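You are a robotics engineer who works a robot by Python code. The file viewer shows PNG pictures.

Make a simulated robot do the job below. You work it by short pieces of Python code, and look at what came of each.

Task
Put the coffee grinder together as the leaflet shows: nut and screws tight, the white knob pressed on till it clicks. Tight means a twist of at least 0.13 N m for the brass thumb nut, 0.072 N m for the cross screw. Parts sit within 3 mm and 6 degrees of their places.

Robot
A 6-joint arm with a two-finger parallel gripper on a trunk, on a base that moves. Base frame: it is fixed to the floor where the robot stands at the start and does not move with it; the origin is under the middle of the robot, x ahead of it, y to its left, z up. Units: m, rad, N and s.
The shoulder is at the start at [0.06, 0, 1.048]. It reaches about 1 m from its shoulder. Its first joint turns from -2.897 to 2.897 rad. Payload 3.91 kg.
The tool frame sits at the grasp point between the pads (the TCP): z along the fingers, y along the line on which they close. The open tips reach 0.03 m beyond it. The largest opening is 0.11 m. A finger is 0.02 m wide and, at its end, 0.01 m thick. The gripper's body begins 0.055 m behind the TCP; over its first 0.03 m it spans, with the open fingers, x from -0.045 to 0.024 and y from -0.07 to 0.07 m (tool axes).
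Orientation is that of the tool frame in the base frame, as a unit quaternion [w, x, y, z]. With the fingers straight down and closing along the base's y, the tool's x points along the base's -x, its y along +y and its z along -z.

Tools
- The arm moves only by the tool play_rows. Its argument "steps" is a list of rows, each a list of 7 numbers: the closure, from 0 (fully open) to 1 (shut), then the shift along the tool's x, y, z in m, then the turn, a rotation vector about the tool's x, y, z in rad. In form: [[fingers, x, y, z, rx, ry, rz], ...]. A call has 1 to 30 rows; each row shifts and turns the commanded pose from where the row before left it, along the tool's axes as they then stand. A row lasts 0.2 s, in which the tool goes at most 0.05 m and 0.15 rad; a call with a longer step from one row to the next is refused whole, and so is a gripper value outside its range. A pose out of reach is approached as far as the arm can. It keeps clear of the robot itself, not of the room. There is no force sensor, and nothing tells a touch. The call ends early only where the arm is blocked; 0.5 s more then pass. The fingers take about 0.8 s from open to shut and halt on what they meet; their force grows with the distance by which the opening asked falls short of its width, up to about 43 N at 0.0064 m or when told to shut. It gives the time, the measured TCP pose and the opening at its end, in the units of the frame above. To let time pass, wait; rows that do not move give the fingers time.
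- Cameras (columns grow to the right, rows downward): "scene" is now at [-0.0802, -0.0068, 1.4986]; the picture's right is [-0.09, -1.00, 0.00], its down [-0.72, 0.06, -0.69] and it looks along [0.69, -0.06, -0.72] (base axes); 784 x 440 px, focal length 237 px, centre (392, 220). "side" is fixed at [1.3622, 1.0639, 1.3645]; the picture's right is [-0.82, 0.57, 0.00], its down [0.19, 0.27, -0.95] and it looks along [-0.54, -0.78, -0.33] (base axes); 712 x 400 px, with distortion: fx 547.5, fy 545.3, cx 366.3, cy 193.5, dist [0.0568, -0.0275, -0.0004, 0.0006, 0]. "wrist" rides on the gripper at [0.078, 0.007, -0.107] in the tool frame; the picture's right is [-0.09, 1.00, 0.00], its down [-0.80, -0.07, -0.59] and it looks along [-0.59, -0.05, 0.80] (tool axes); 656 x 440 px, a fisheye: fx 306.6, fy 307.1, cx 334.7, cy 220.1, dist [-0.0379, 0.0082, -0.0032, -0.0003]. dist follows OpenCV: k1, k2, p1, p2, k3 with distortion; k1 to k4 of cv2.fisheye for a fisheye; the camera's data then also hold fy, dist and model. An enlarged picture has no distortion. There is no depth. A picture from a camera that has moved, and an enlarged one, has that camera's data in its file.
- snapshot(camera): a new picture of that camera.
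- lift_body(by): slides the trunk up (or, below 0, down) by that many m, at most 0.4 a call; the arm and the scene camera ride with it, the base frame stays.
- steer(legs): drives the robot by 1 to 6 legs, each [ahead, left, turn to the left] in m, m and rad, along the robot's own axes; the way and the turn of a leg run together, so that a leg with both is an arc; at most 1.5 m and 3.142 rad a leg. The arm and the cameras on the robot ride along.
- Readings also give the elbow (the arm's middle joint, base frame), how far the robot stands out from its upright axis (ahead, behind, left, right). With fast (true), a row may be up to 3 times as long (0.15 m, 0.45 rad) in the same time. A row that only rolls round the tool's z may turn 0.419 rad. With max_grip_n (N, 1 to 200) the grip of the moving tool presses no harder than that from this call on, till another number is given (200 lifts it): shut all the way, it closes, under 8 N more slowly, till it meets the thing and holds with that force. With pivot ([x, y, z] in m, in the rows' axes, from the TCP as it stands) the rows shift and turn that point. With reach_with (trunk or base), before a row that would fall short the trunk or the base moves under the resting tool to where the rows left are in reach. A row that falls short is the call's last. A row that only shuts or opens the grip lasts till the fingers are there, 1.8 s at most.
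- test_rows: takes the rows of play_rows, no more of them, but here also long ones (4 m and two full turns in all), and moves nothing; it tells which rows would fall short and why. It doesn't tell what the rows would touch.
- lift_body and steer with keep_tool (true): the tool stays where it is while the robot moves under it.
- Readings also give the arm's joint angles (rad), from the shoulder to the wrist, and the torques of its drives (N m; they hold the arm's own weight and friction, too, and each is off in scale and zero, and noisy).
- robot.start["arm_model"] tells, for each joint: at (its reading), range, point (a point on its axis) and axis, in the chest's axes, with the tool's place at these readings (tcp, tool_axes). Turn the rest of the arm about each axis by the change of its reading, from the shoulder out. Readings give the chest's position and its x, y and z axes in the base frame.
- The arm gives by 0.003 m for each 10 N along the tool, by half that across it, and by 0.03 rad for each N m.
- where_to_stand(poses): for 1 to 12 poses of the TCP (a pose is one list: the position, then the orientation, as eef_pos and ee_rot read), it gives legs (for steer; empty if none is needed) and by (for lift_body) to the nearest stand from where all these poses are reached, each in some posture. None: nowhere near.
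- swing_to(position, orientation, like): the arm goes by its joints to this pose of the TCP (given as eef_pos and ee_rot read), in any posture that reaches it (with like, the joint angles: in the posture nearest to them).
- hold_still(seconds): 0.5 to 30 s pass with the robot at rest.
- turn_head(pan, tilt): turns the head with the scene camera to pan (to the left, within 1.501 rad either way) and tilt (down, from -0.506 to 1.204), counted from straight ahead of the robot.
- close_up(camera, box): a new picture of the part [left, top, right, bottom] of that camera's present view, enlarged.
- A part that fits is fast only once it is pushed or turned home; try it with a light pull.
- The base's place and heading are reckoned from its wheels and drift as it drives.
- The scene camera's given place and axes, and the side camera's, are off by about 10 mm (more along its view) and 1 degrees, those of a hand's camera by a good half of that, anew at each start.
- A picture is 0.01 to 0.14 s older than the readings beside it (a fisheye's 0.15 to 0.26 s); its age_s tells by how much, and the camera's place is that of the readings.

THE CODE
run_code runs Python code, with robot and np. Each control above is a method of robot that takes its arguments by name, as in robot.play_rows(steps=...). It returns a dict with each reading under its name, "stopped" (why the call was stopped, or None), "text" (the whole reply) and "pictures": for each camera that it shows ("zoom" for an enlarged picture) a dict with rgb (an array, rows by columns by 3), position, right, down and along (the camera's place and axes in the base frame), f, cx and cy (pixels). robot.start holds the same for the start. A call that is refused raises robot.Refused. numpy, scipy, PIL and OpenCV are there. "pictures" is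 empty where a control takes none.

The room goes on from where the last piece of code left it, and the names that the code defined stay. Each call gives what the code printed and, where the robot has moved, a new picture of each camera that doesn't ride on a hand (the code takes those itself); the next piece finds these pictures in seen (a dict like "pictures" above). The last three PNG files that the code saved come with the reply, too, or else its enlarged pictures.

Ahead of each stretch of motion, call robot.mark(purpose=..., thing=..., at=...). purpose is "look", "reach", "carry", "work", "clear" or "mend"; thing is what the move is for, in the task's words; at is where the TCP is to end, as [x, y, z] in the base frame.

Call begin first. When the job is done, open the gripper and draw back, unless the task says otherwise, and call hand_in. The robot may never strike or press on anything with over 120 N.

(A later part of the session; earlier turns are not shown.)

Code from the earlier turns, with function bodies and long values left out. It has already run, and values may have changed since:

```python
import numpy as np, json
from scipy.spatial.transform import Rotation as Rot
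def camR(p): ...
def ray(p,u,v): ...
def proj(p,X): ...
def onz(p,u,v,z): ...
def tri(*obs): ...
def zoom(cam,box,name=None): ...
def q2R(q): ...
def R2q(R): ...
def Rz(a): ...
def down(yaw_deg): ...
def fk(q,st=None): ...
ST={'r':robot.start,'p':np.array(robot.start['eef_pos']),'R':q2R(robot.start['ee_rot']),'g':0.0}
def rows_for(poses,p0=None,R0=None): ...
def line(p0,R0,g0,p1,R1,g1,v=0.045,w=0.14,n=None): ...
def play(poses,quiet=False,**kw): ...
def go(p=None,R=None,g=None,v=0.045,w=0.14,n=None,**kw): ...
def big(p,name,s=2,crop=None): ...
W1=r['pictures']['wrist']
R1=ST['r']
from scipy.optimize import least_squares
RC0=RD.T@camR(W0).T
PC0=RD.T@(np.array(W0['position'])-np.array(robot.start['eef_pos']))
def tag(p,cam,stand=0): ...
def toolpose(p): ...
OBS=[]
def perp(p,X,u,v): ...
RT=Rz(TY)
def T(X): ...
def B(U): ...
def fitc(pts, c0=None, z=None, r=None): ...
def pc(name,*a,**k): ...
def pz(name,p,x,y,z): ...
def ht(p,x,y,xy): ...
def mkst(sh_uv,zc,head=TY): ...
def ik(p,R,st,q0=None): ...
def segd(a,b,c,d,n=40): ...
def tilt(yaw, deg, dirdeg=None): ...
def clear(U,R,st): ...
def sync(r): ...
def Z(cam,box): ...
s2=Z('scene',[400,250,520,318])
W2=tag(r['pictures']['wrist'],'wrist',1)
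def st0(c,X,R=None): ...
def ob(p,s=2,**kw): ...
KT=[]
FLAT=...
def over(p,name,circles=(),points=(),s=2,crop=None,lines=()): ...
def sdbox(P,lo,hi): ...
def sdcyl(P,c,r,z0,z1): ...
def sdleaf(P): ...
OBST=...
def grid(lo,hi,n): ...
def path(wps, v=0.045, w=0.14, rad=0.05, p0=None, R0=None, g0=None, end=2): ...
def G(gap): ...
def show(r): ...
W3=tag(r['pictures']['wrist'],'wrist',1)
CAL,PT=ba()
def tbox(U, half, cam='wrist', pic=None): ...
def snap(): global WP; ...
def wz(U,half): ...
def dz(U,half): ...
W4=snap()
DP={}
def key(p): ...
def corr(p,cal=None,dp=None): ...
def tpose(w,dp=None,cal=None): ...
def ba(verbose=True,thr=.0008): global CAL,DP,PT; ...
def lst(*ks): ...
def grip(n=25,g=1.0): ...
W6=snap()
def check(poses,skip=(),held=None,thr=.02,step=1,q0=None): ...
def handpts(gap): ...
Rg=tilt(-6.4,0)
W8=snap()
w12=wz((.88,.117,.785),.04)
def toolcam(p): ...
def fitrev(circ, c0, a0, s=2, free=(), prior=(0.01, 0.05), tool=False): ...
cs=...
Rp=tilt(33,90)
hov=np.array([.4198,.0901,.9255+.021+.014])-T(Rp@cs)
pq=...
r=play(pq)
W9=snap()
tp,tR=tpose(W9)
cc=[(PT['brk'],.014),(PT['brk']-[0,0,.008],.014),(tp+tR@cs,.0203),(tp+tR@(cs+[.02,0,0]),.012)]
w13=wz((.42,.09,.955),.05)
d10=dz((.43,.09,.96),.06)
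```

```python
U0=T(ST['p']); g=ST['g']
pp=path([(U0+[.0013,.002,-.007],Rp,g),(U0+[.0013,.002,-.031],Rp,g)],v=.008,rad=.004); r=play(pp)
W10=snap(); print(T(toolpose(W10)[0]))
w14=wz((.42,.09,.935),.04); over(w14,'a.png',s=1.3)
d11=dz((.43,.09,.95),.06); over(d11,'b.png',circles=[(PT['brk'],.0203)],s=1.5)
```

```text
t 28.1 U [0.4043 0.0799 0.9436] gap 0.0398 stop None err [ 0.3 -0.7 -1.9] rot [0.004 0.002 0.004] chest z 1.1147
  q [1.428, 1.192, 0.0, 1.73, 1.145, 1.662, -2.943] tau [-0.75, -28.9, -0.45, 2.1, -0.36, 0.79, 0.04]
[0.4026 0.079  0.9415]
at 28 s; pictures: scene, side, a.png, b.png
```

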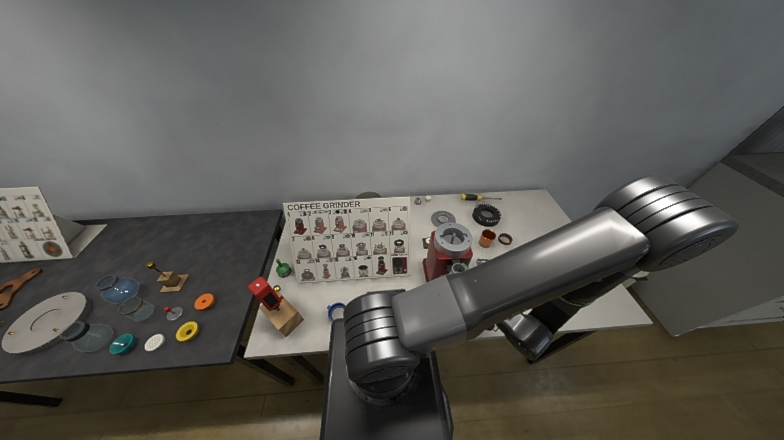

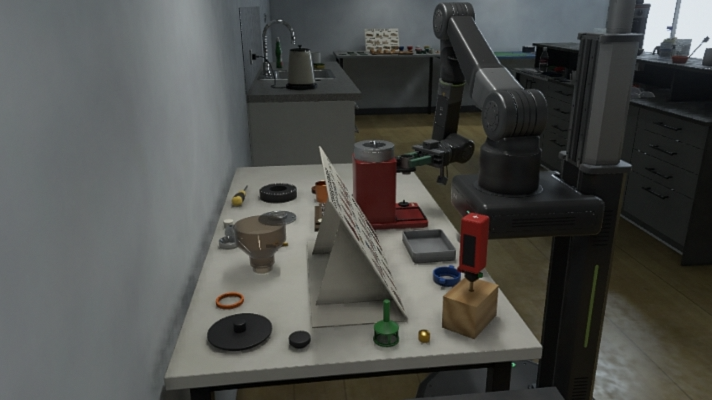

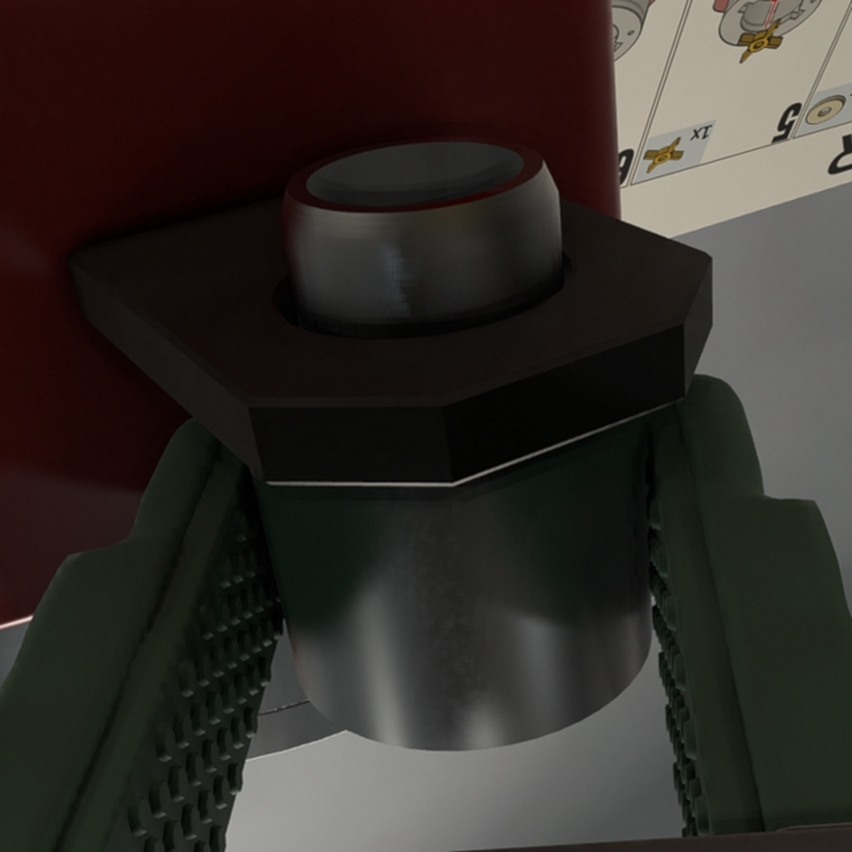

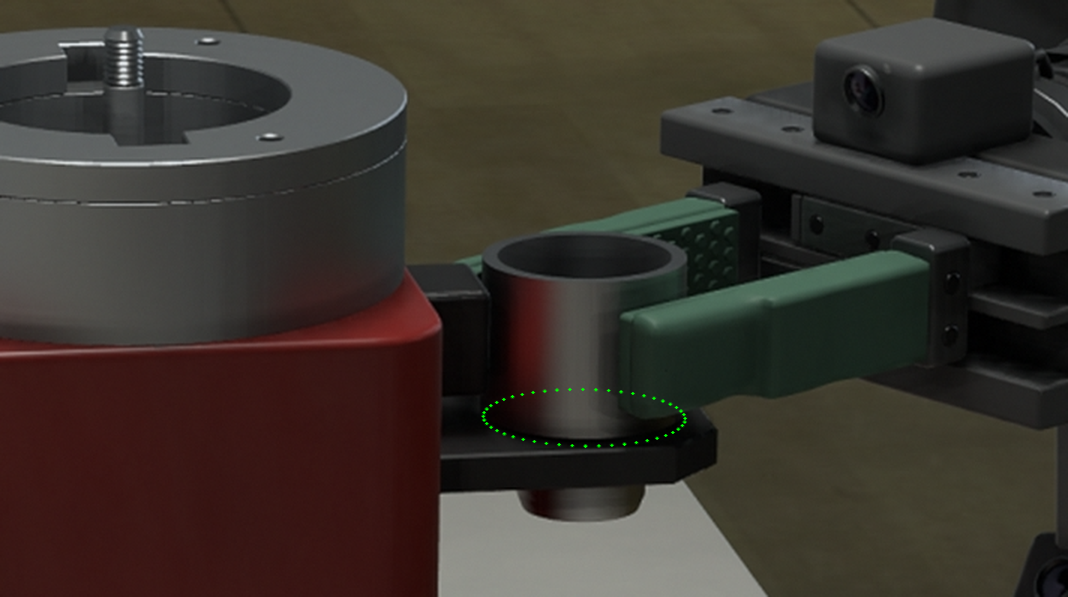

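```python
PC0=np.array([.0777,.007,-.1067]); PRI={}
for w,rd in [(W1,R1['eef_pos']),(W2,[0.8935,0.4841,1.2668]),(W3,B([0.7003,0.1186,1.1277])),(W4,B([0.7754,0.1453,0.8843])),(W6,B([0.864,0.1023,0.8884])),(W9,B([0.4039,0.077,0.9733])),(W10,B([0.4043,0.0799,0.9436]))]:
    PRI[key(w)]=np.r_[(np.array(rd)-toolpose(w)[0])/2,0,0,0]; print((T(PRI[key(w)][:3])*2000).round(1))
def snap():
    global WP
    WP=tag(robot.snapshot(camera='wrist')['pictures']['wrist'],'wrist',1); d=np.array(ST['r']['eef_pos'])-toolpose(WP)[0]
    PRI[key(WP)]=np.r_[d/2,0,0,0]; DP.setdefault(key(WP),PRI[key(WP)].copy()); print('tcp est',T(tpose(WP)[0]),'read-cam',(T(d)*1000).round(1),'est-cmd',(T(tpose(WP)[0]-ST['p'])*1000).round(1),'rot',T(Rot.from_matrix(tpose(WP)[1]@ST['R'].T).as_rotvec()).round(4)); return WP
def ba(verbose=True,thr=.0009):
    global CAL,PT,DP
    names=sorted({o[1] for o in OBS}); names=[n for n in names if sum(o[1]==n for o in OBS)>1]
    keys=sorted({key(o[0]) for o in OBS if o[0]['cam']=='wrist'}|{key(k[1]) for k in KT}); nk=len(keys)
    X0=[PT[n] if n in PT else tri(*[(corr(p),u,v) for p,k,u,v in OBS if k==n])[0] for n in names]
    pri=np.array([PRI.get(k,np.zeros(6)) for k in keys])
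    x0=np.concatenate([CAL['scene'],CAL['side'],CAL['wrist'],CAL['st0'],np.ravel([DP.get(k,np.zeros(6)) for k in keys]),np.ravel(X0)])
    grp={}
    for p,k,u,v in OBS:
        if k in names: grp.setdefault(id(p),(p,[],[])); grp[id(p)][1].append(names.index(k)); grp[id(p)][2].append(camR(p)@ray(p,u,v)[1])
    grp=[(p,np.array(i),np.array(d)) for p,i,d in grp.values()]
    prk=[(p,w,np.array(X),camR(p)@ray(p,u,v)[1],s) for p,w,X,u,v,s in KT]
    fl=[[names.index(k) for k in g] for g in FLAT]
    def un(x): return {'scene':x[:6],'side':x[6:12],'wrist':x[12:18],'st0':x[18:21]},dict(zip(keys,x[21:21+6*nk].reshape(-1,6))),x[21+6*nk:].reshape(-1,3)
    def f(x,det=False):
        cal,dp,P=un(x); cc={};tc={}
        res=[x[:3]/.008,x[3:6]/.012,x[6:9]/.008,x[9:12]/.012,x[12:15]/.005,x[15:18]/.008,x[18:21]/.02,((x[21:21+6*nk].reshape(-1,6)-pri)/np.array([.0006]*3+[.002]*3)).ravel()]
        def cam(p):
            k=(p['cam'],key(p))
            if k not in cc: q=corr(p,cal,dp); cc[k]=(camR(q),q['position'])
            return cc[k]
        for p,i,d in grp:
            R,o=cam(p); c=(P[i]-o)@R.T; e=c-d*(c*d).sum(1)[:,None]; res.append(e.ravel()/(.00025 if p.get('near') else .0005))
            if det:
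                for ii,ee in zip(i,e):
                    if np.linalg.norm(ee)>thr: print(p['cam'],p['stand'],names[ii],(ee*1000).round(1))
        kn=[]
        for p,w,X,d,s in prk:
            if id(w) not in tc: tc[id(w)]=tpose(w,dp,cal)
            tp,tR=tc[id(w)]; R,o=cam(p); c=R@(tp+tR@X-o); e=c-d*(c@d); res.append(e/s); kn.append(np.linalg.norm(e)*1000)
        if det: print('known',np.round(kn,1))
        for g in fl: z=P[g,2]; res.append((z-z.mean())/.0003)
        return np.concatenate(res)
    x=x0; I=np.eye(len(x))
    for it in range(4):
        r0=f(x); J=np.stack([(f(x+1e-6*I[i])-r0)/1e-6 for i in range(len(x))],1) if it<1 else J
        w=(1+r0**2/2)**-.5; x=x-np.linalg.lstsq(J*np.sqrt(w)[:,None],r0*np.sqrt(w),rcond=None)[0]
    f(x,verbose); CAL,dp,P=un(x); DP.update(dp); PT.update(dict(zip(names,P)))
    print('wrist cal',CAL['wrist'])
ob(w13,brkR=(660,469),brkR2=(432,483),brkL=(952,397)); ob(w14,1.3,brkR=(455,484),brkR2=(264,483),brkL=(686,397)); ob(s2,brkR=(840,428),brkR2=(880,378),brkL=(738,433))
ob(d10,hL=(359,259),hR=(276,131),shaft=(165,117),brkL=(956,652))
KT.append((d10,W9,cs+[-.0319,0,0],793/2,218/2,.0006)); KT.append((d11,W10,cs+[-.0319,0,0],585/1.5,256/1.5,.0006))
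ba(); lst('hB','hL','hR','brk','brkR','post','fFL','fFR','fNL','fNR','knob')
for nm,p,l in [('far',s2,[(1040,114),(1255,129)]),('right',s2,[(1282,160),(1333,375)]),('near',s2,[(1075,377),(1315,399)]),('left',s2,[(1017,140),(1055,355)])]:
    print(nm,[T(onz(corr(p),x/2,y/2,.774))[:2] for x,y in l])
U0=T(ST['p'])
r=play(path([(U0+[0,0,-.0015],Rp,g)])+[(B(U0+[0,0,-.0015]),Rp,G(.052))]*3,quiet=True)
robot.mark(purpose='clear',thing='grey spout',at=B(U0-.04*T(Rp[:,2])).tolist())
Rt=tilt(80,35); Ut=np.array([.5205,-.089,.773])-.008*np.array([.174,.985,0]); tcp=Ut-.03*T(Rt[:,2])
pp=path([(U0-.045*T(Rp[:,2]),Rp,G(.052)),((.42,-.07,.95),tilt(60,55),0),(tcp-.075*T(Rt[:,2]),Rt,0)],rad=.03); q=check(pp)
q=check([(B(tcp),Rt,0)],q0=q); Rf=tilt(0,35); q=check([(B(np.array([.404,.09,.793])-.03*T(Rf[:,2])),Rf,G(.1))],q0=q)
```

```text
[-1.9 -0.1  2.2]
[ 0.1 -0.7  0.9]
[ 0.3 -0.3 -0.3]
[-0.7  0.6  0.8]
[-1.3 -0.4 -0. ]
[-0.1 -0.8  0.2]
[0.1 0.  0.8]
scene 0 fNR [-0.1  1.2 -0.2]
wrist 0 nut [-0.3  1.5 -0. ]
wrist 1 nut [-0.3 -0.8 -0.6]
known [0.6 0.6 0.8 0.9 1.8 1.  0.7 0.8 0.4 0.7 0.7 0.8 1.2 0.5 0.9 0.9 1.2 0.8 0.5 0.5]
wrist cal [ 0.0076  0.0037  0.0071 -0.0046  0.0069 -0.0029]
hB [0.561  0.0915 0.9954]
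hL [0.4915 0.1306 0.9954]
hR [0.4924 0.0511 0.9954]
brk [0.4211 0.0899 0.9248]
brkR [0.3966 0.0786 0.9246]
post [0.4112 0.0074 0.796 ]
fFL [0.4568 0.1402 0.7834]
fFR [0.4579 0.04   0.7836]
fNL [0.3684 0.1403 0.7834]
fNR [0.3699 0.0394 0.7836]
knob [0.9327 0.0727 0.7792]
far [array([ 0.571 , -0.0653]), array([ 0.5616, -0.1282])]
right [array([ 0.5505, -0.1322]), array([ 0.4801, -0.1202])]
near [array([ 0.4841, -0.0473]), array([ 0.4731, -0.1123])]
left [array([ 0.5624, -0.0555]), array([ 0.4913, -0.0439])]
n 12 close: {('finger', 'bracket'): (0.009, 0)} 
 qmin [ 1.04  1.04  0.    0.91  0.38  1.47 -2.93] qmax [ 1.49  1.26  0.    1.71  1.09  1.68 -2.56] maxstep 0.1
n 1 close: {('finger', 'table'): (0.006, 0)} 
 qmin [ 0.99  1.32  0.    1.    0.42  1.31 -2.6 ] qmax [ 0.99  1.32  0.    1.    0.42  1.31 -2.6 ] maxstep 0
n 1 close: {('finger', 'gbase'): (0.006, 0), ('body', 'bracket'): (0.019, 0)} 
 qmin [ 1.39  1.14  0.    2.06  1.84  0.62 -3.25] qmax [ 1.39  1.14  0.    2.06  1.84  0.62 -3.25] maxstep 0
at 29 s; pictures: scene, side
```

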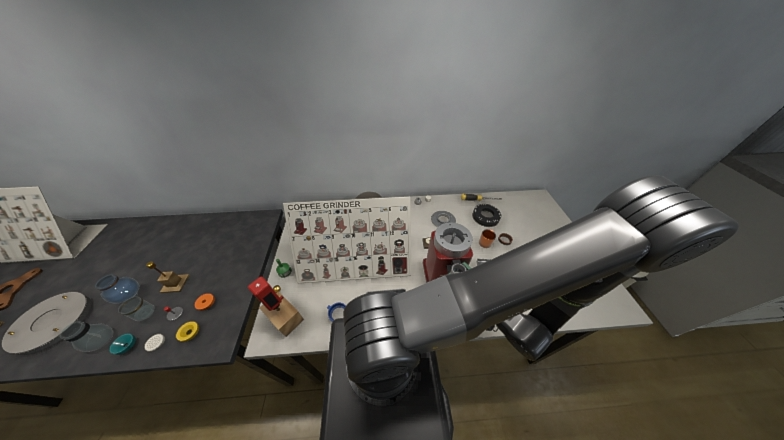

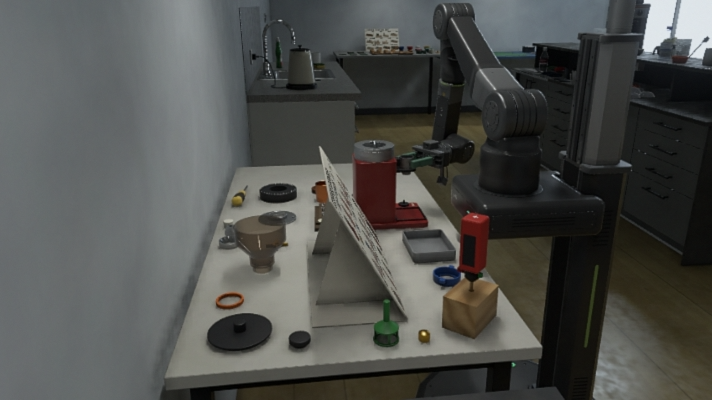

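```python
def lean(head,deg,up=True):
    # tool points toward table direction head, deg off the vertical; camera on the upper side (up) or lower
    return tilt(head+180,deg,head+180) if up else tilt(head,deg)
def roll(R,a): return R@Rz(a)
OBST['spout']=lambda P:sdcyl(P,[.421,.09],.0205,.925,.957); OBST['stem']=lambda P:sdcyl(P,[.421,.09],.013,.904,.93)
OBST['cup']=lambda P:sdcyl(P,[.649,-.12],.028,.76,.821)
Rt=lean(80.7,50); e2=np.array([.162,.987,0]); tip=np.array([.5223,-.0882,.7737])-.0056*e2; tcp=tip-.03*T(Rt[:,2])
pp=path([(U0-.05*T(Rp[:,2]),Rp,G(.052)),((.38,-.05,.95),roll(lean(50,72,False),1.1),G(.08)),((.45,-.14,.90),roll(lean(68,58,False),2.2),0),(tcp-.05*T(Rt[:,2]),Rt,0)],rad=.02); q=check(pp)
q=check([(B(tcp),Rt,0)],q0=q); Rf=lean(0,50); q=check([(B(np.array([.4077,.09,.7937+.008])-.03*T(Rf[:,2])),Rf,G(.1))],q0=q,thr=.04)
print(robot.test_rows(steps=rows_for(pp[:30]))['text'])
```

```text
n 25 close: {('finger', 'bracket'): (0.009, 0), ('finger', 'spout'): (0.008, 0), ('finger', 'stem'): (0.017, 0)} 
 qmin [ 1.07  1.09  0.    0.68  0.5   1.66 -2.93] qmax [1.53 1.45 0.   1.71 1.09 1.77 0.56] maxstep 0.17
n 1 close: {('finger', 'table'): (0.005, 0)} 
 qmin [1.04 1.45 0.   0.79 0.51 1.63 0.53] qmax [1.04 1.45 0.   0.79 0.51 1.63 0.53] maxstep 0
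n 1 close: {('finger', 'table'): (0.033, 0), ('finger', 'gbase'): (0.013, 0), ('body', 'shelf'): (0.039, 0), ('cam', 'spout'): (0.032, 0)} 
 qmin [ 1.54  1.26  0.    2.02  1.73  0.89 -0.19] qmax [ 1.54  1.26  0.    2.02  1.73  0.89 -0.19] maxstep 0
every row is in reach
at 29 s; pictures: scene, side
```

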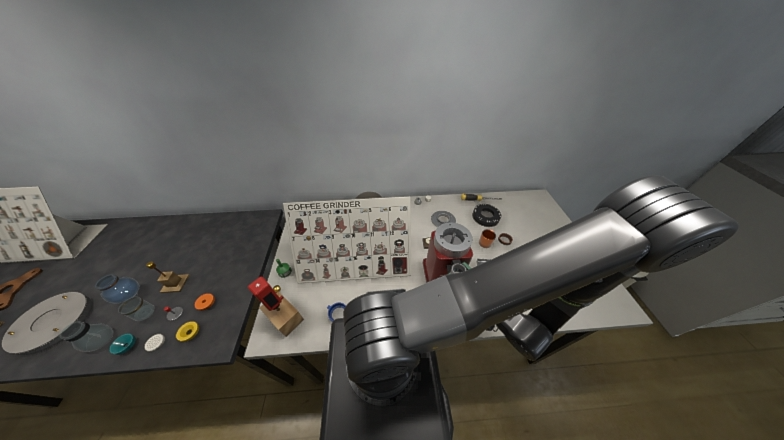

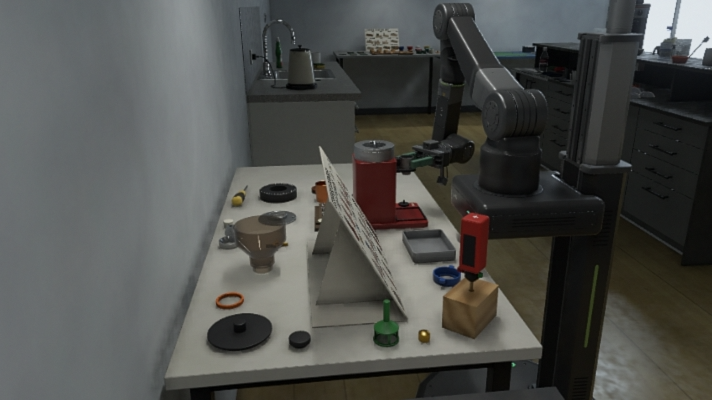

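```python
r=play(pp[:2],quiet=True) if False else None
robot.mark(purpose='reach',thing='drip tray',at=B(tcp).tolist())
r=play(pp); W11=snap()
def rect(c,yaw,a,b,z):
    R=Rz(np.radians(yaw)); return [B(np.array([c[0],c[1],z])+R@np.array([x*a/2,y*b/2,0])) for x,y in [(1,1),(1,-1),(-1,-1),(-1,1),(1,1)]]
w15=wz((.5223,-.0882,.77),.07); over(w15,'a.png',lines=[rect((.5223,-.0882),-9.3,.09,.0774,.774)],s=1.6)
d12=dz((.43,.09,.95),.06); over(d12,'b.png',circles=[(PT['brk'],.0203)],s=1.2)
```

```text
t 35.2 U [ 0.512  -0.1539  0.8228] gap 0.1099 stop None err [ 0.5  0.3 -2.3] rot [0.007 0.002 0.001] chest z 1.1138
  q [1.073, 1.457, 0.0, 0.667, 0.497, 1.754, 0.559] tau [-0.18, -42.58, -0.35, -6.47, -0.34, 0.46, 0.0]
tcp est [ 0.5115 -0.1532  0.8226] read-cam [ 0.9 -1.3  0.4] est-cmd [ 0.1  1.  -2.5] rot [ 0.0073  0.003  -0.0018]
at 35 s; pictures: scene, side, a.png, b.png
```

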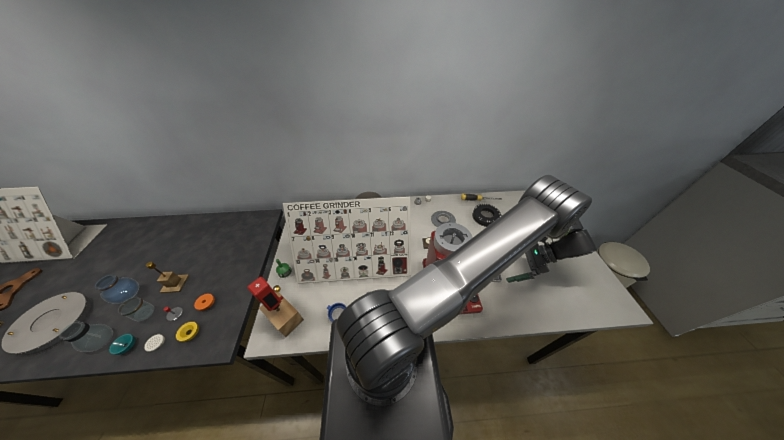

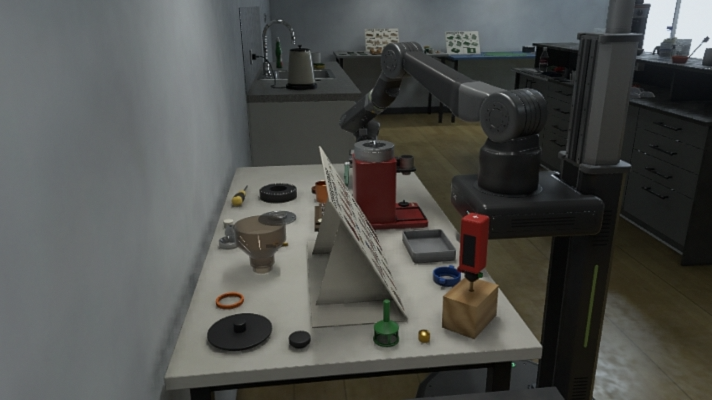

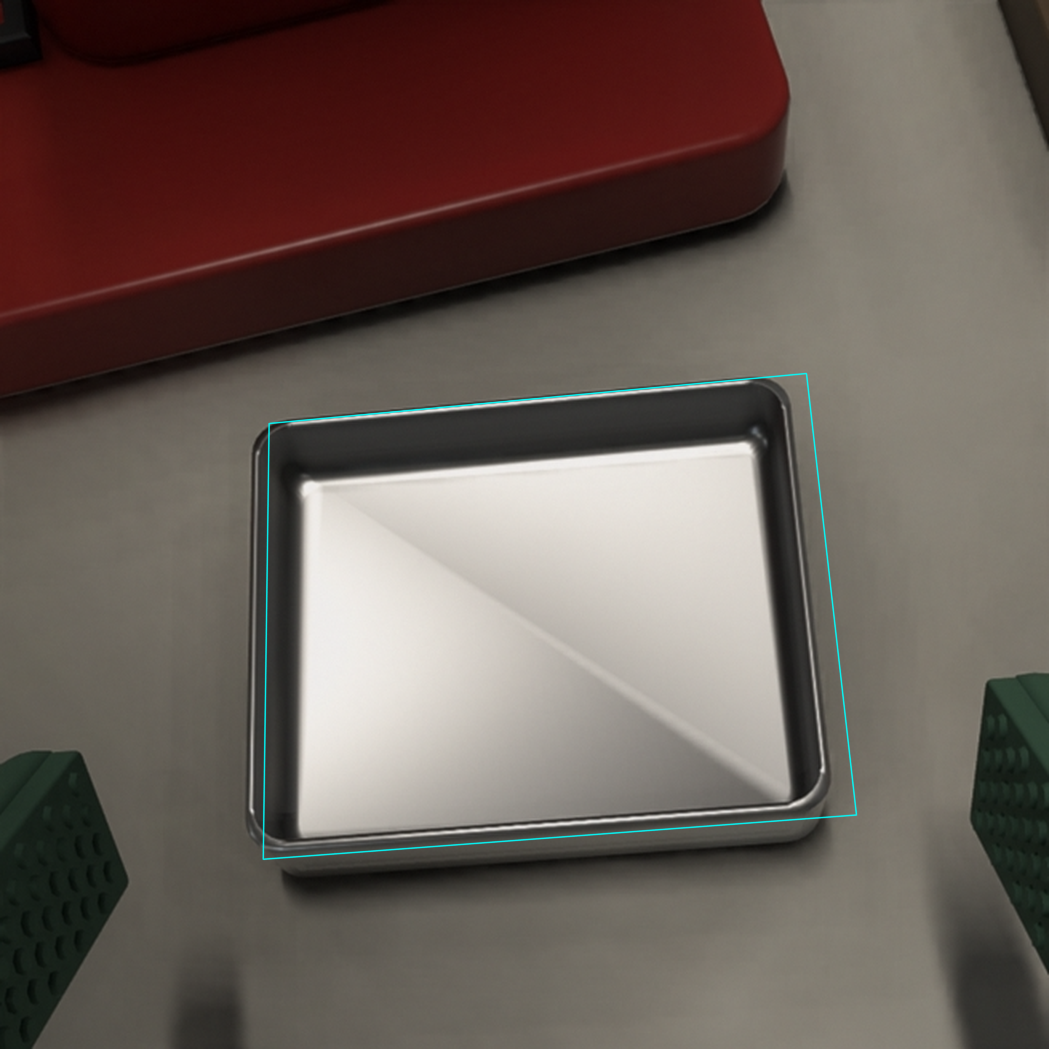

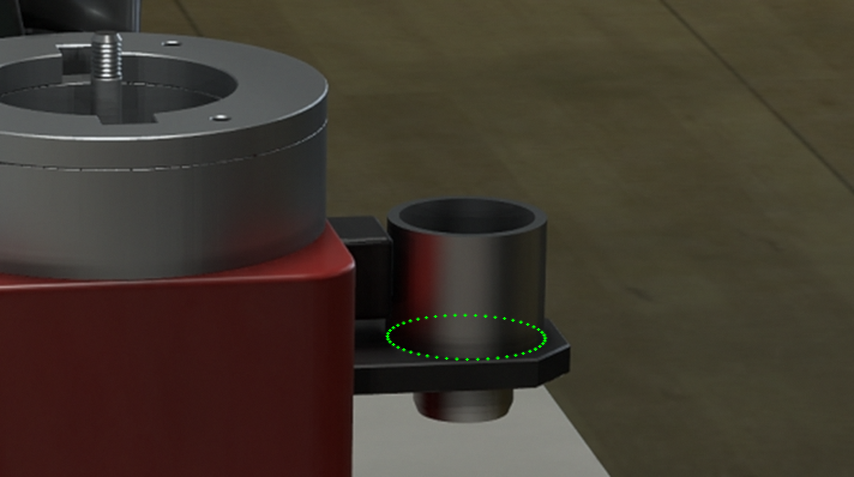

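```python
w16=wz((.42,.02,.79),.06); over(w16,'a.png',points=[PT[k] for k in ('post','fFR','fNR','fFL','fNL')],s=1.5)
w17=wz((.66,.0,.79),.06); over(w17,'b.png',points=[PT[k] for k in ('sc1','sc2','sc3','ph3','washer')],s=1.5)
```

```text
at 35 s; pictures: a.png, b.png
```

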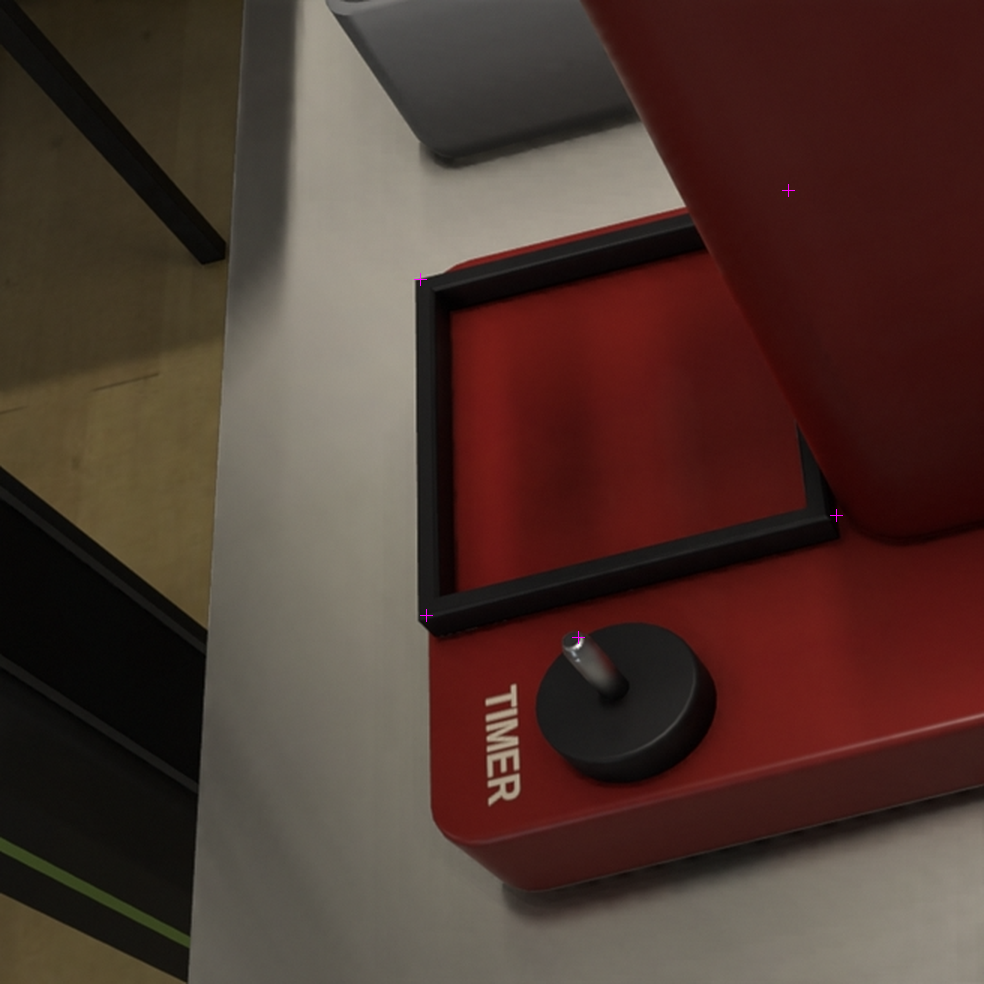

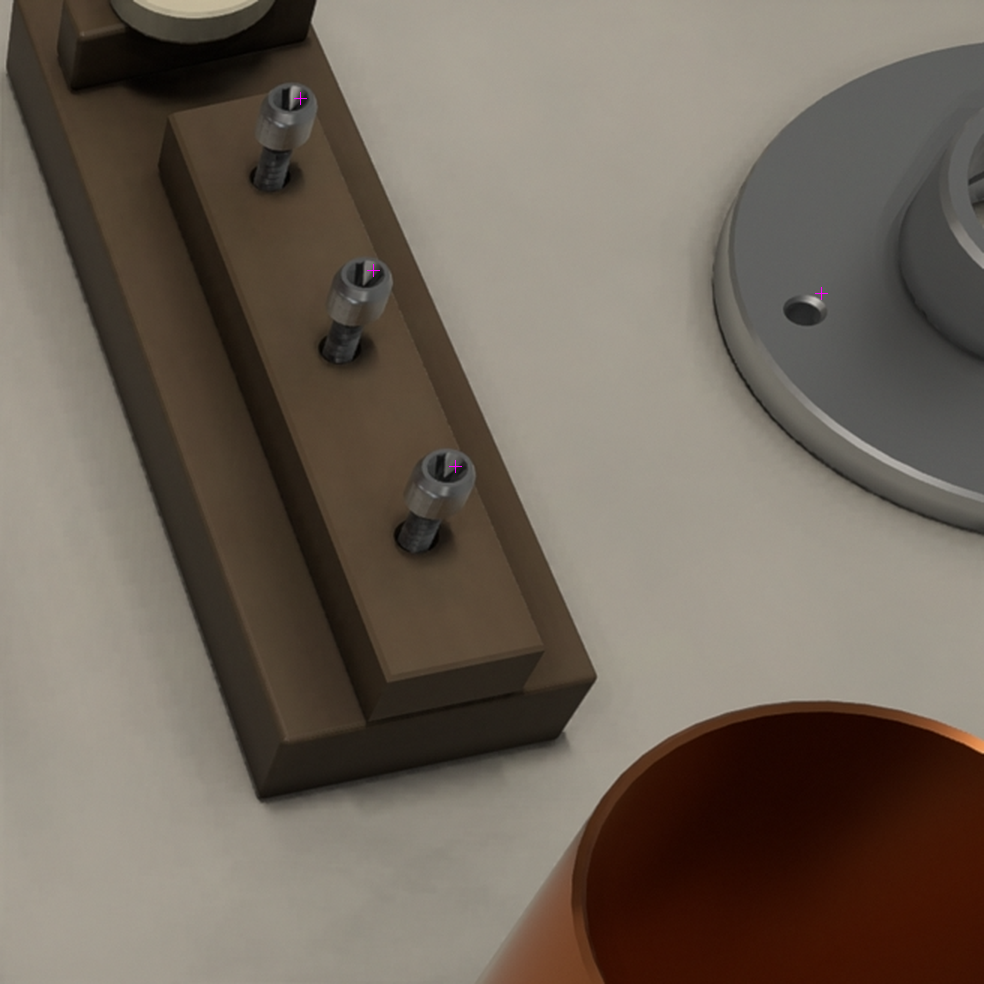

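```python
ob(w16,1.5,post=(573,641),fNL=(416,280),fNR=(419,620),fFR=(833,518)); ob(w17,1.5,sc3=(292,98),sc2=(367,274),sc1=(448,466),ph3=(805,309))
ba(); print((DP[key(W11)]*1000).round(1)); lst('hB','hL','hR','brk','post','fFL','fFR','fNL','fNR','knob','sc1','sc2','sc3')
for z in (.772,.774):
  for nm,l in [('left',[(300,418),(740,379)]),('near',[(253,470),(246,800)]),('far',[(793,420),(829,760)]),('right',[(290,851),(790,815)])]:
    print(z,nm,[T(onz(corr(w15),x/1.6,y/1.6,z))[:2] for x,y in l])
print('bottom edge',[T(onz(corr(w15),x/1.6,y/1.6,.76))[:2] for x,y in [(310,876),(780,843)]])
print(T(tpose(W11)[0]-ST['p'])*1000)
```

```text
side 0 sc3 [ 0.5 -0.8  0.2]
scene 0 fNR [ 0.1  1.6 -0.3]
wrist 0 nut [-0.3  1.5 -0. ]
wrist 1 nut [-0.3 -0.8 -0.6]
known [0.6 0.6 0.9 1.  1.8 0.9 0.8 0.8 0.5 0.8 0.7 0.8 1.2 0.6 0.8 0.9 1.3 0.9 0.6 0.5]
wrist cal [ 0.0076  0.0039  0.007  -0.0034  0.0076 -0.0027]
[ 0.5 -0.9  0.2 -0.6 -1.7 -1. ]
hB [0.5609 0.0915 0.9955]
hL [0.4914 0.1305 0.9955]
hR [0.4923 0.051  0.9955]
brk [0.4209 0.0898 0.9249]
post [0.4109 0.0072 0.796 ]
fFL [0.4565 0.1402 0.7835]
fFR [0.4578 0.0399 0.7836]
fNL [0.3683 0.1404 0.7835]
fNR [0.3693 0.039  0.7836]
knob [0.9325 0.0729 0.7788]
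sc1 [ 0.6593 -0.0148  0.7883]
sc2 [0.6608 0.0251 0.7883]
sc3 [0.6623 0.0648 0.7886]
0.772 left [array([ 0.4898, -0.0411]), array([ 0.5635, -0.0535])]
0.772 near [array([ 0.4803, -0.0491]), array([ 0.4704, -0.1078])]
0.772 far [array([ 0.5699, -0.0635]), array([ 0.5599, -0.1233])]
0.772 right [array([ 0.476 , -0.1178]), array([ 0.5519, -0.1305])]
0.774 left [array([ 0.4901, -0.0429]), array([ 0.563 , -0.0551])]
0.774 near [array([ 0.4808, -0.0507]), array([ 0.471 , -0.1087])]
0.774 far [array([ 0.5694, -0.065 ]), array([ 0.5594, -0.1241])]
0.774 right [array([ 0.4765, -0.1186]), array([ 0.5515, -0.1312])]
bottom edge [array([ 0.4754, -0.1178]), array([ 0.5514, -0.1306])]
[ 0.4477  1.0463 -2.5439]
at 35 s; pictures: none, as the robot has not moved
```

```python
def resync(w=None,rot=None):
    t,R=tpose(w or WP); ST['p']=t
    if rot is not None: ST['R']=Rot.from_rotvec(B(rot)).as_matrix()@ST['R']
resync(W11,[.0055,.0018,.001])
Rt=lean(80.5,50); e2=np.array([.165,.9863,0]); tip=np.array([.5202,-.0857,.7732])-.0056*e2; tcp=tip-.03*T(Rt[:,2])
pp=path([(tcp,Rt,G(.102))],v=.025); r=play(pp)
r=play([(ST['p'],ST['R'],G(.087))]*2)
W12=snap(); w18=wz((.5202,-.0857,.77),.065); over(w18,'a.png',lines=[rect((.5202,-.0857),-9.5,.0908,.078,.772)],s=1.6)
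```

```text
t 36.8 U [ 0.5151 -0.1146  0.792 ] gap 0.1016 stop None err [-0.4 -0.7 -0.5] rot [-0.003 -0.003 -0.003] chest z 1.1138
  q [1.042, 1.447, 0.0, 0.805, 0.515, 1.616, 0.52] tau [-0.39, -40.94, -0.3, -5.59, -0.32, 0.46, 0.05]
t 37.6 U [ 0.5154 -0.1145  0.7922] gap 0.0895 stop None err [-0.1 -0.7 -0.3] rot [-0.004 -0.001  0.004] chest z 1.1139
  q [1.04, 1.449, 0.0, 0.799, 0.511, 1.623, 0.52] tau [0.44, -38.82, -0.24, -5.16, -0.33, 0.21, 0.1]
tcp est [ 0.5157 -0.1154  0.7927] read-cam [-0.5  1.7 -1.1] est-cmd [ 0.2 -1.5  0.3] rot [-0.0029  0.0008  0.0007]
at 38 s; pictures: scene, side, a.png
```

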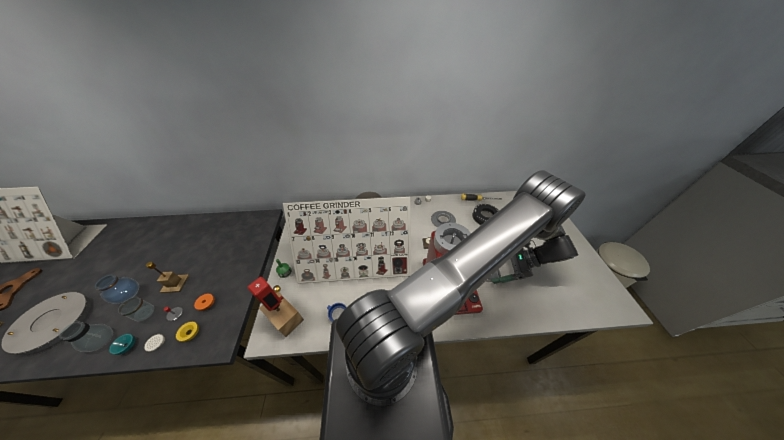

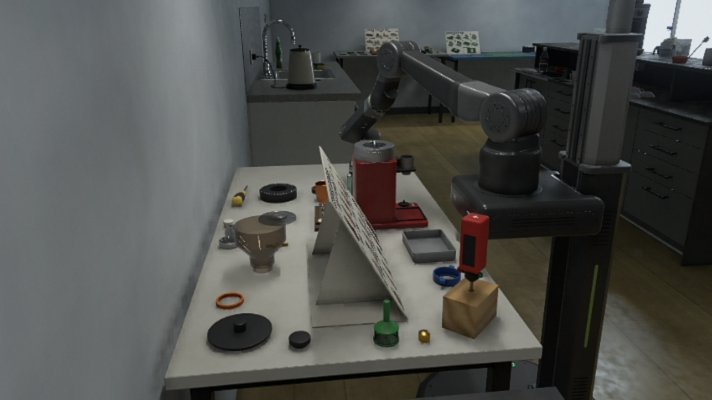

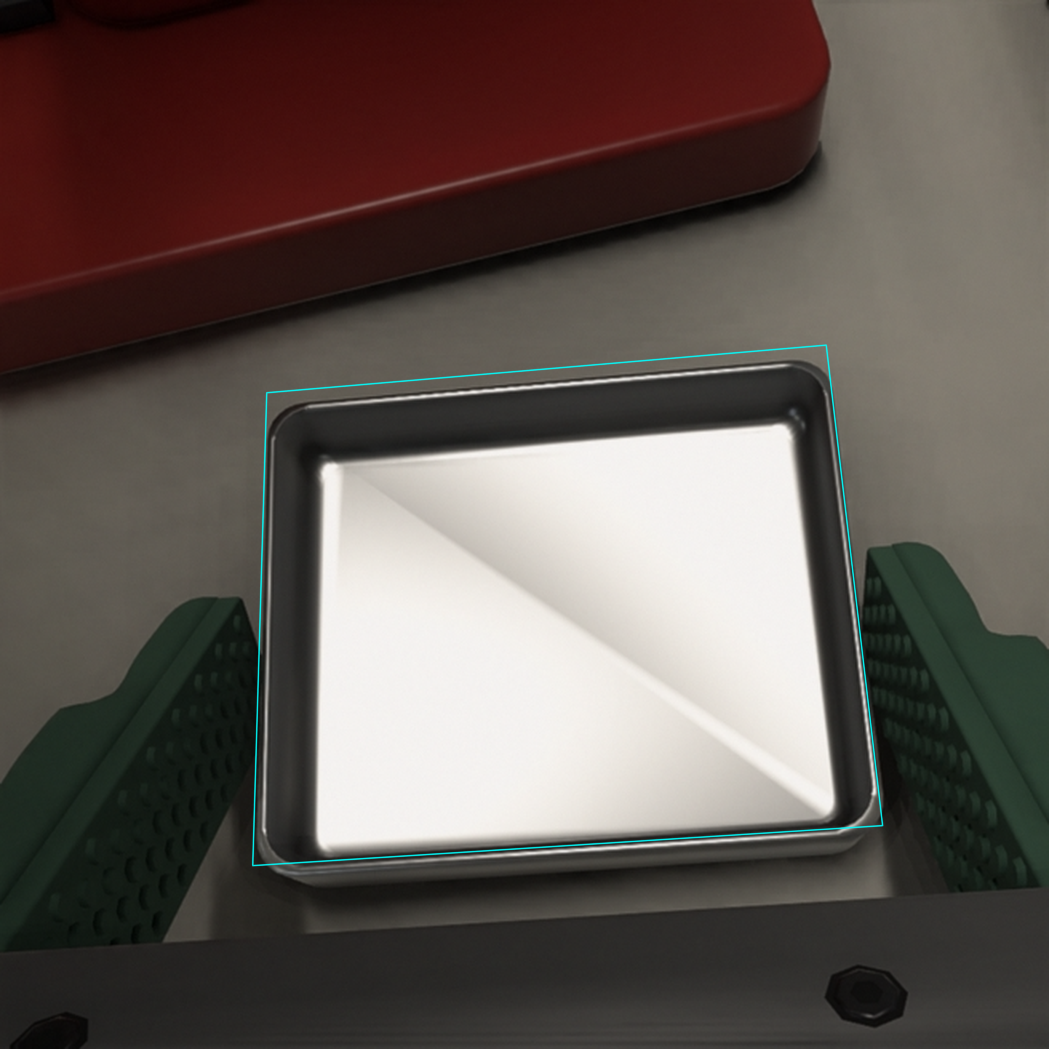

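```python
g=ST['g']; off=ST['R'].T@(B([.5199,-.0872,.76])-tpose(W12)[0]); print('tray bottom centre in tool',off)
def at(U,R,off): return np.array(U,float)-T(R@off)
Rf=lean(0.3,50)
pp=path([(at((.515,-.09,.81),Rt,off),Rt,g),(at((.40,-.07,.815),lean(45,50),off),lean(45,50),g),(at((.375,.04,.812),lean(12,50),off),lean(12,50),g),(at((.395,.09,.803),Rf,off),Rf,g),(at((.411,.09,.791),Rf,off),Rf,g)],rad=.02,v=.04); q=check(pp,held=.09)
mn=9
for p,R,_ in pp:
    Rr=R@Rt.T@B([1,0,0]); c=p+R@off; P=np.array([T(c+(R@Rt.T@RT@Rz(np.radians(-9.5)))@np.array([x,y,.005])) for x in np.linspace(-.045,.045,7) for y in np.linspace(-.039,.039,7)]); mn=min(mn,OBST['column'](P).min())
print('tray to column',mn, robot.test_rows(steps=rows_for(pp))['text'])
robot.mark(purpose='carry',thing='drip tray',at=B(at((.413,.09,.78),Rf,off)).tolist())
r=play(pp); W13=snap()
w19=wz((.413,.09,.79),.065); over(w19,'a.png',lines=[rect((.413,.0899),0.5,.0885,.1008,.7835)],s=2)
d13=dz((.41,.09,.80),.05); over(d13,'b.png',lines=[rect((.413,.0899),0.5,.0885,.1008,.7835)],s=2)
```

```text
tray bottom centre in tool [-0.0068 -0.0005  0.0429]
n 14 close: {('finger', 'gbase'): (0.016, 13)} 
 qmin [ 1.04  1.1   0.    0.83  0.51  0.87 -0.17] qmax [1.58 1.41 0.   2.03 1.7  1.64 0.56] maxstep 0.23
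tray to column 0.005843455687407888 every row is in reach
t 41.6 U [0.3833 0.089  0.8231] gap 0.0895 stop None err [ 0.8 -0.4 -0.6] rot [-0.001  0.002  0.003] chest z 1.1142
  q [1.534, 1.25, 0.0, 2.014, 1.705, 0.881, -0.164] tau [-0.48, -27.06, -0.38, 3.87, -0.24, 0.69, -0.03]
tcp est [0.3832 0.0884 0.8226] read-cam [0.4 1.2 0.9] est-cmd [ 0.7 -1.  -1.1] rot [-0.0002  0.0002  0.0016]
at 42 s; pictures: scene, side, a.png, b.png
```

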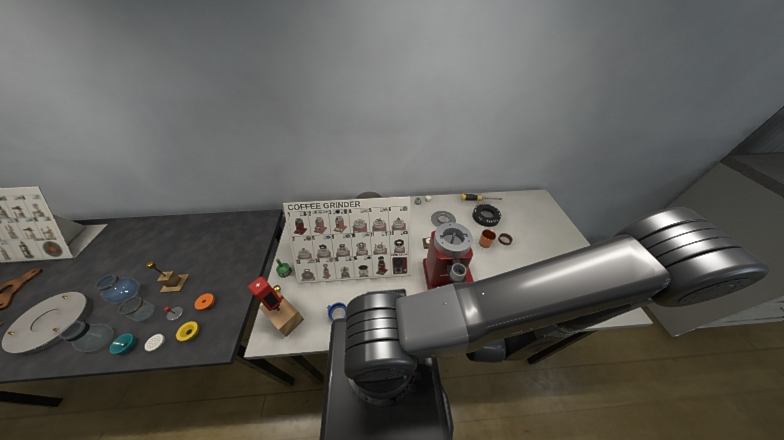

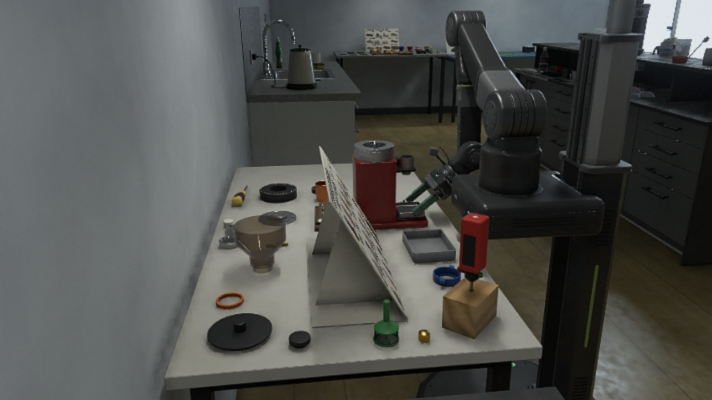

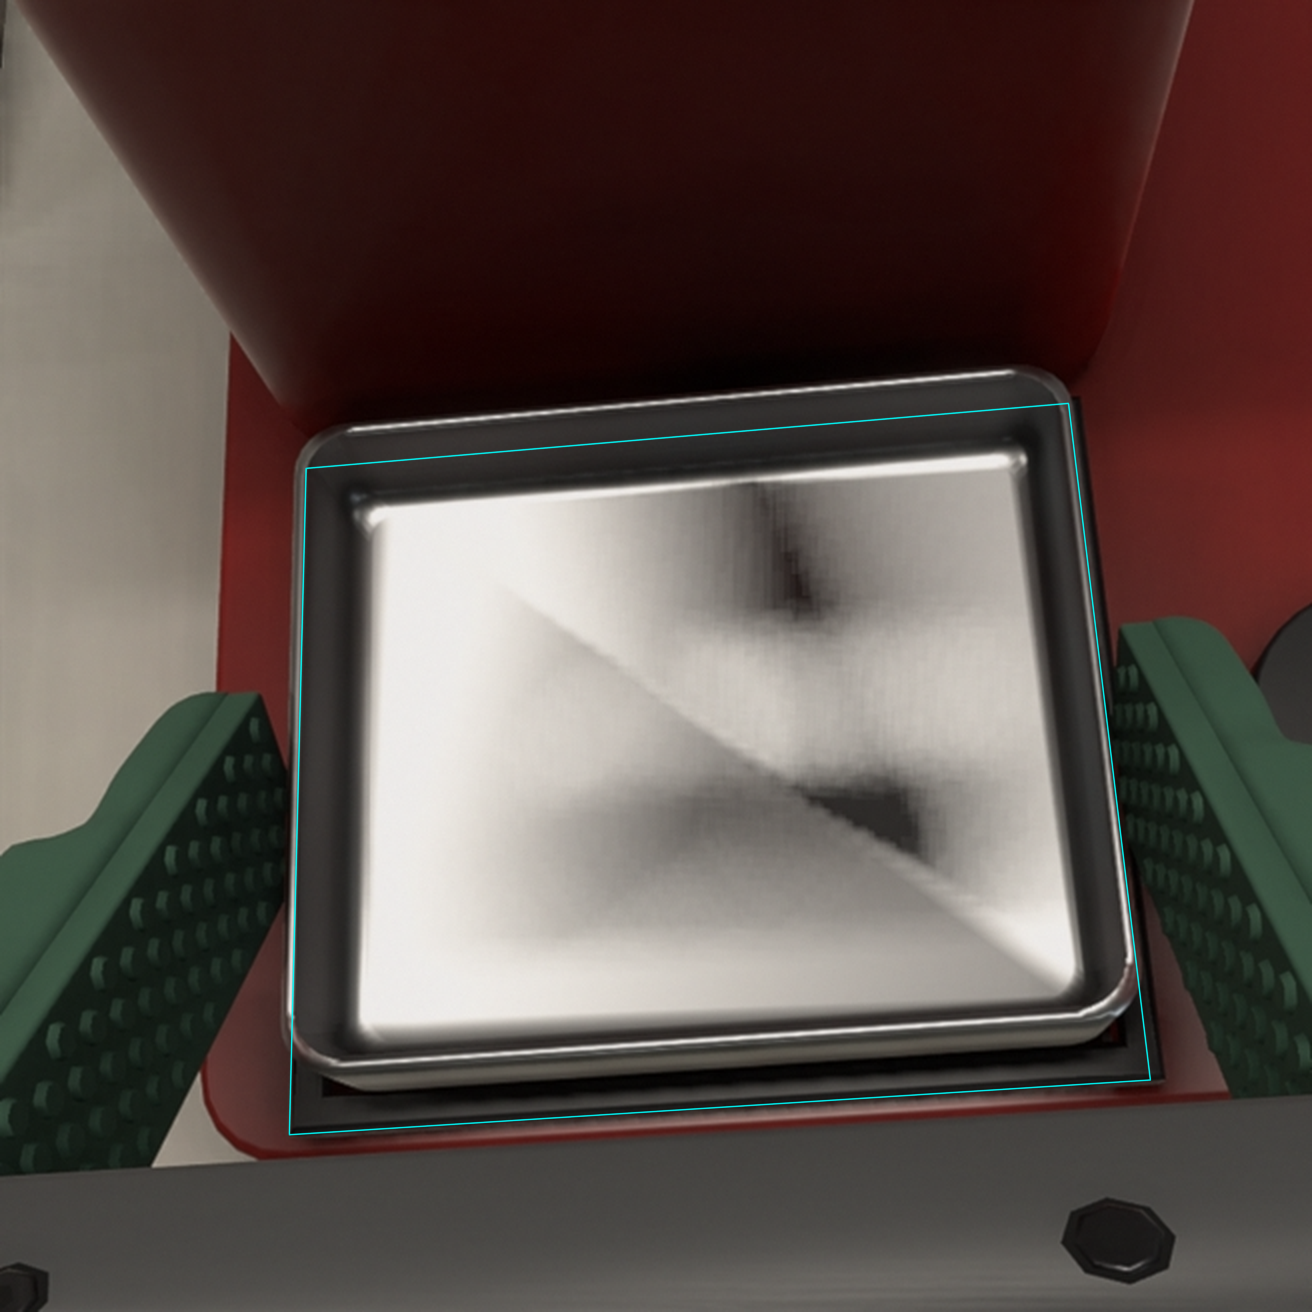

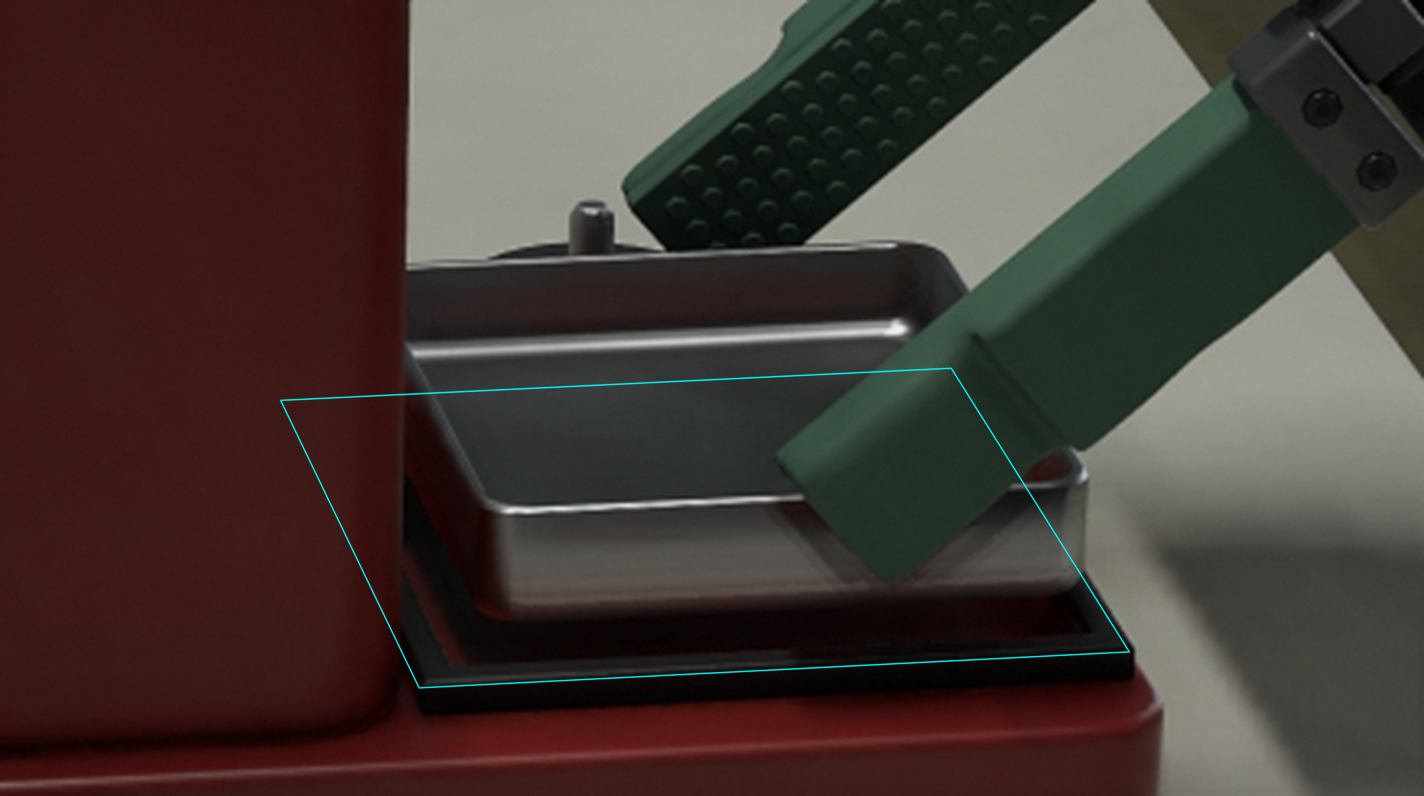

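```python
ob(w19,fNL=(290,1134),fNR=(1164,1079),fFR=(1081,397)); ob(d13,fNL=(1132,651),fFL=(421,689),post=(592,206))
ba(False); print((T(DP[key(W13)][:3])*1000).round(1)); lst('fFL','fFR','fNL','fNR','post')
def fitlines(model,obs,x0,sig):
    # model(x)-> dict name:(A,B) 3D segments ; obs: (pic,scale,name,[pts])
    cams=[corr(o[0]) for o in obs]
    def f(x):
        m=model(x);res=[]
        for q,(p,s,n,pts) in zip(cams,obs):
            a,b=proj(q,np.array(m[n])); t=(b-a)/np.linalg.norm(b-a)
            for pt in pts: d=np.array(pt)/s-a; res.append(t[0]*d[1]-t[1]*d[0])
        return np.r_[res,(x-x0)/sig]
    so=least_squares(f,x0,x_scale=.001); print(so.x,'res',so.fun[:-len(x0)].round(1)); return so.x
def traym(x):
    R=Rot.from_rotvec(x[3:6]).as_matrix(); a,b=x[6]/2,x[7]/2; P=lambda u,v,z:B(x[:3]+R@np.array([u,v,z]))
    return dict(far=(P(a,-b,0),P(a,b,0)),near=(P(-a,-b,0),P(-a,b,0)),left=(P(-a,b,0),P(a,b,0)),right=(P(-a,-b,0),P(a,-b,0)),leftb=(P(-a,b,-x[8]),P(a,b,-x[8])),nearb=(P(-a,-b,-x[8]),P(-a,b,-x[8])))
x=fitlines(traym,[(w19,2,'far',[(400,427),(1000,373)]),(w19,2,'near',[(400,1060),(1000,1020)]),(w19,2,'left',[(299,500),(290,1000)]),(w19,2,'right',[(1076,450),(1128,950)]),(w19,2,'nearb',[(400,1089),(1040,1046)]),(d13,2,'left',[(520,511),(780,497),(1040,486)]),(d13,2,'right',[(450,263),(880,245)]),(d13,2,'leftb',[(520,618),(1050,594)]),(d13,2,'far',[(410,352),(484,494)])],np.array([.411,.09,.803,0,0,0,.076,.088,.012]),np.array([.01]*3+[.05]*3+[.002]*3))
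fc=np.mean([T(PT[k]) for k in ('fFL','fFR','fNL','fNR')],0); print('frame',fc,T(PT['fFL']+PT['fNL']-PT['fFR']-PT['fNR']),T(PT['fFL']-PT['fNL']+PT['fFR']-PT['fNR']))
print('finger corner',T(tpose(W13)[0]+tpose(W13)[1]@np.array([-.01,-.045,.03])))
```

```text
wrist cal [ 0.0075  0.004   0.0072 -0.0029  0.0072 -0.003 ]
[ 0.2  1.2 -0. ]
fFL [0.4564 0.14   0.7836]
fFR [0.4578 0.0394 0.7839]
fNL [0.3682 0.1402 0.7838]
fNR [0.3692 0.0386 0.7838]
post [0.4109 0.0068 0.7962]
[ 0.4102  0.0891  0.8036 -0.0016 -0.0047  0.0097  0.0746  0.0879  0.0144] res [ 0.1  0.7  1.7  1.9 -0.8  0.8  2.1 -1.7 -2.2 -1.6 -1.   0.2 -0.1 -0.3 -0.4  0.3  0.2 -0.2 -0.7]
frame [0.4129 0.0895 0.7838] [-0.0024  0.2022 -0.0003] [ 0.1767  0.0006 -0.0001]
finger corner [0.3994 0.1341 0.7952]
at 42 s; pictures: none, as the robot has not moved
```

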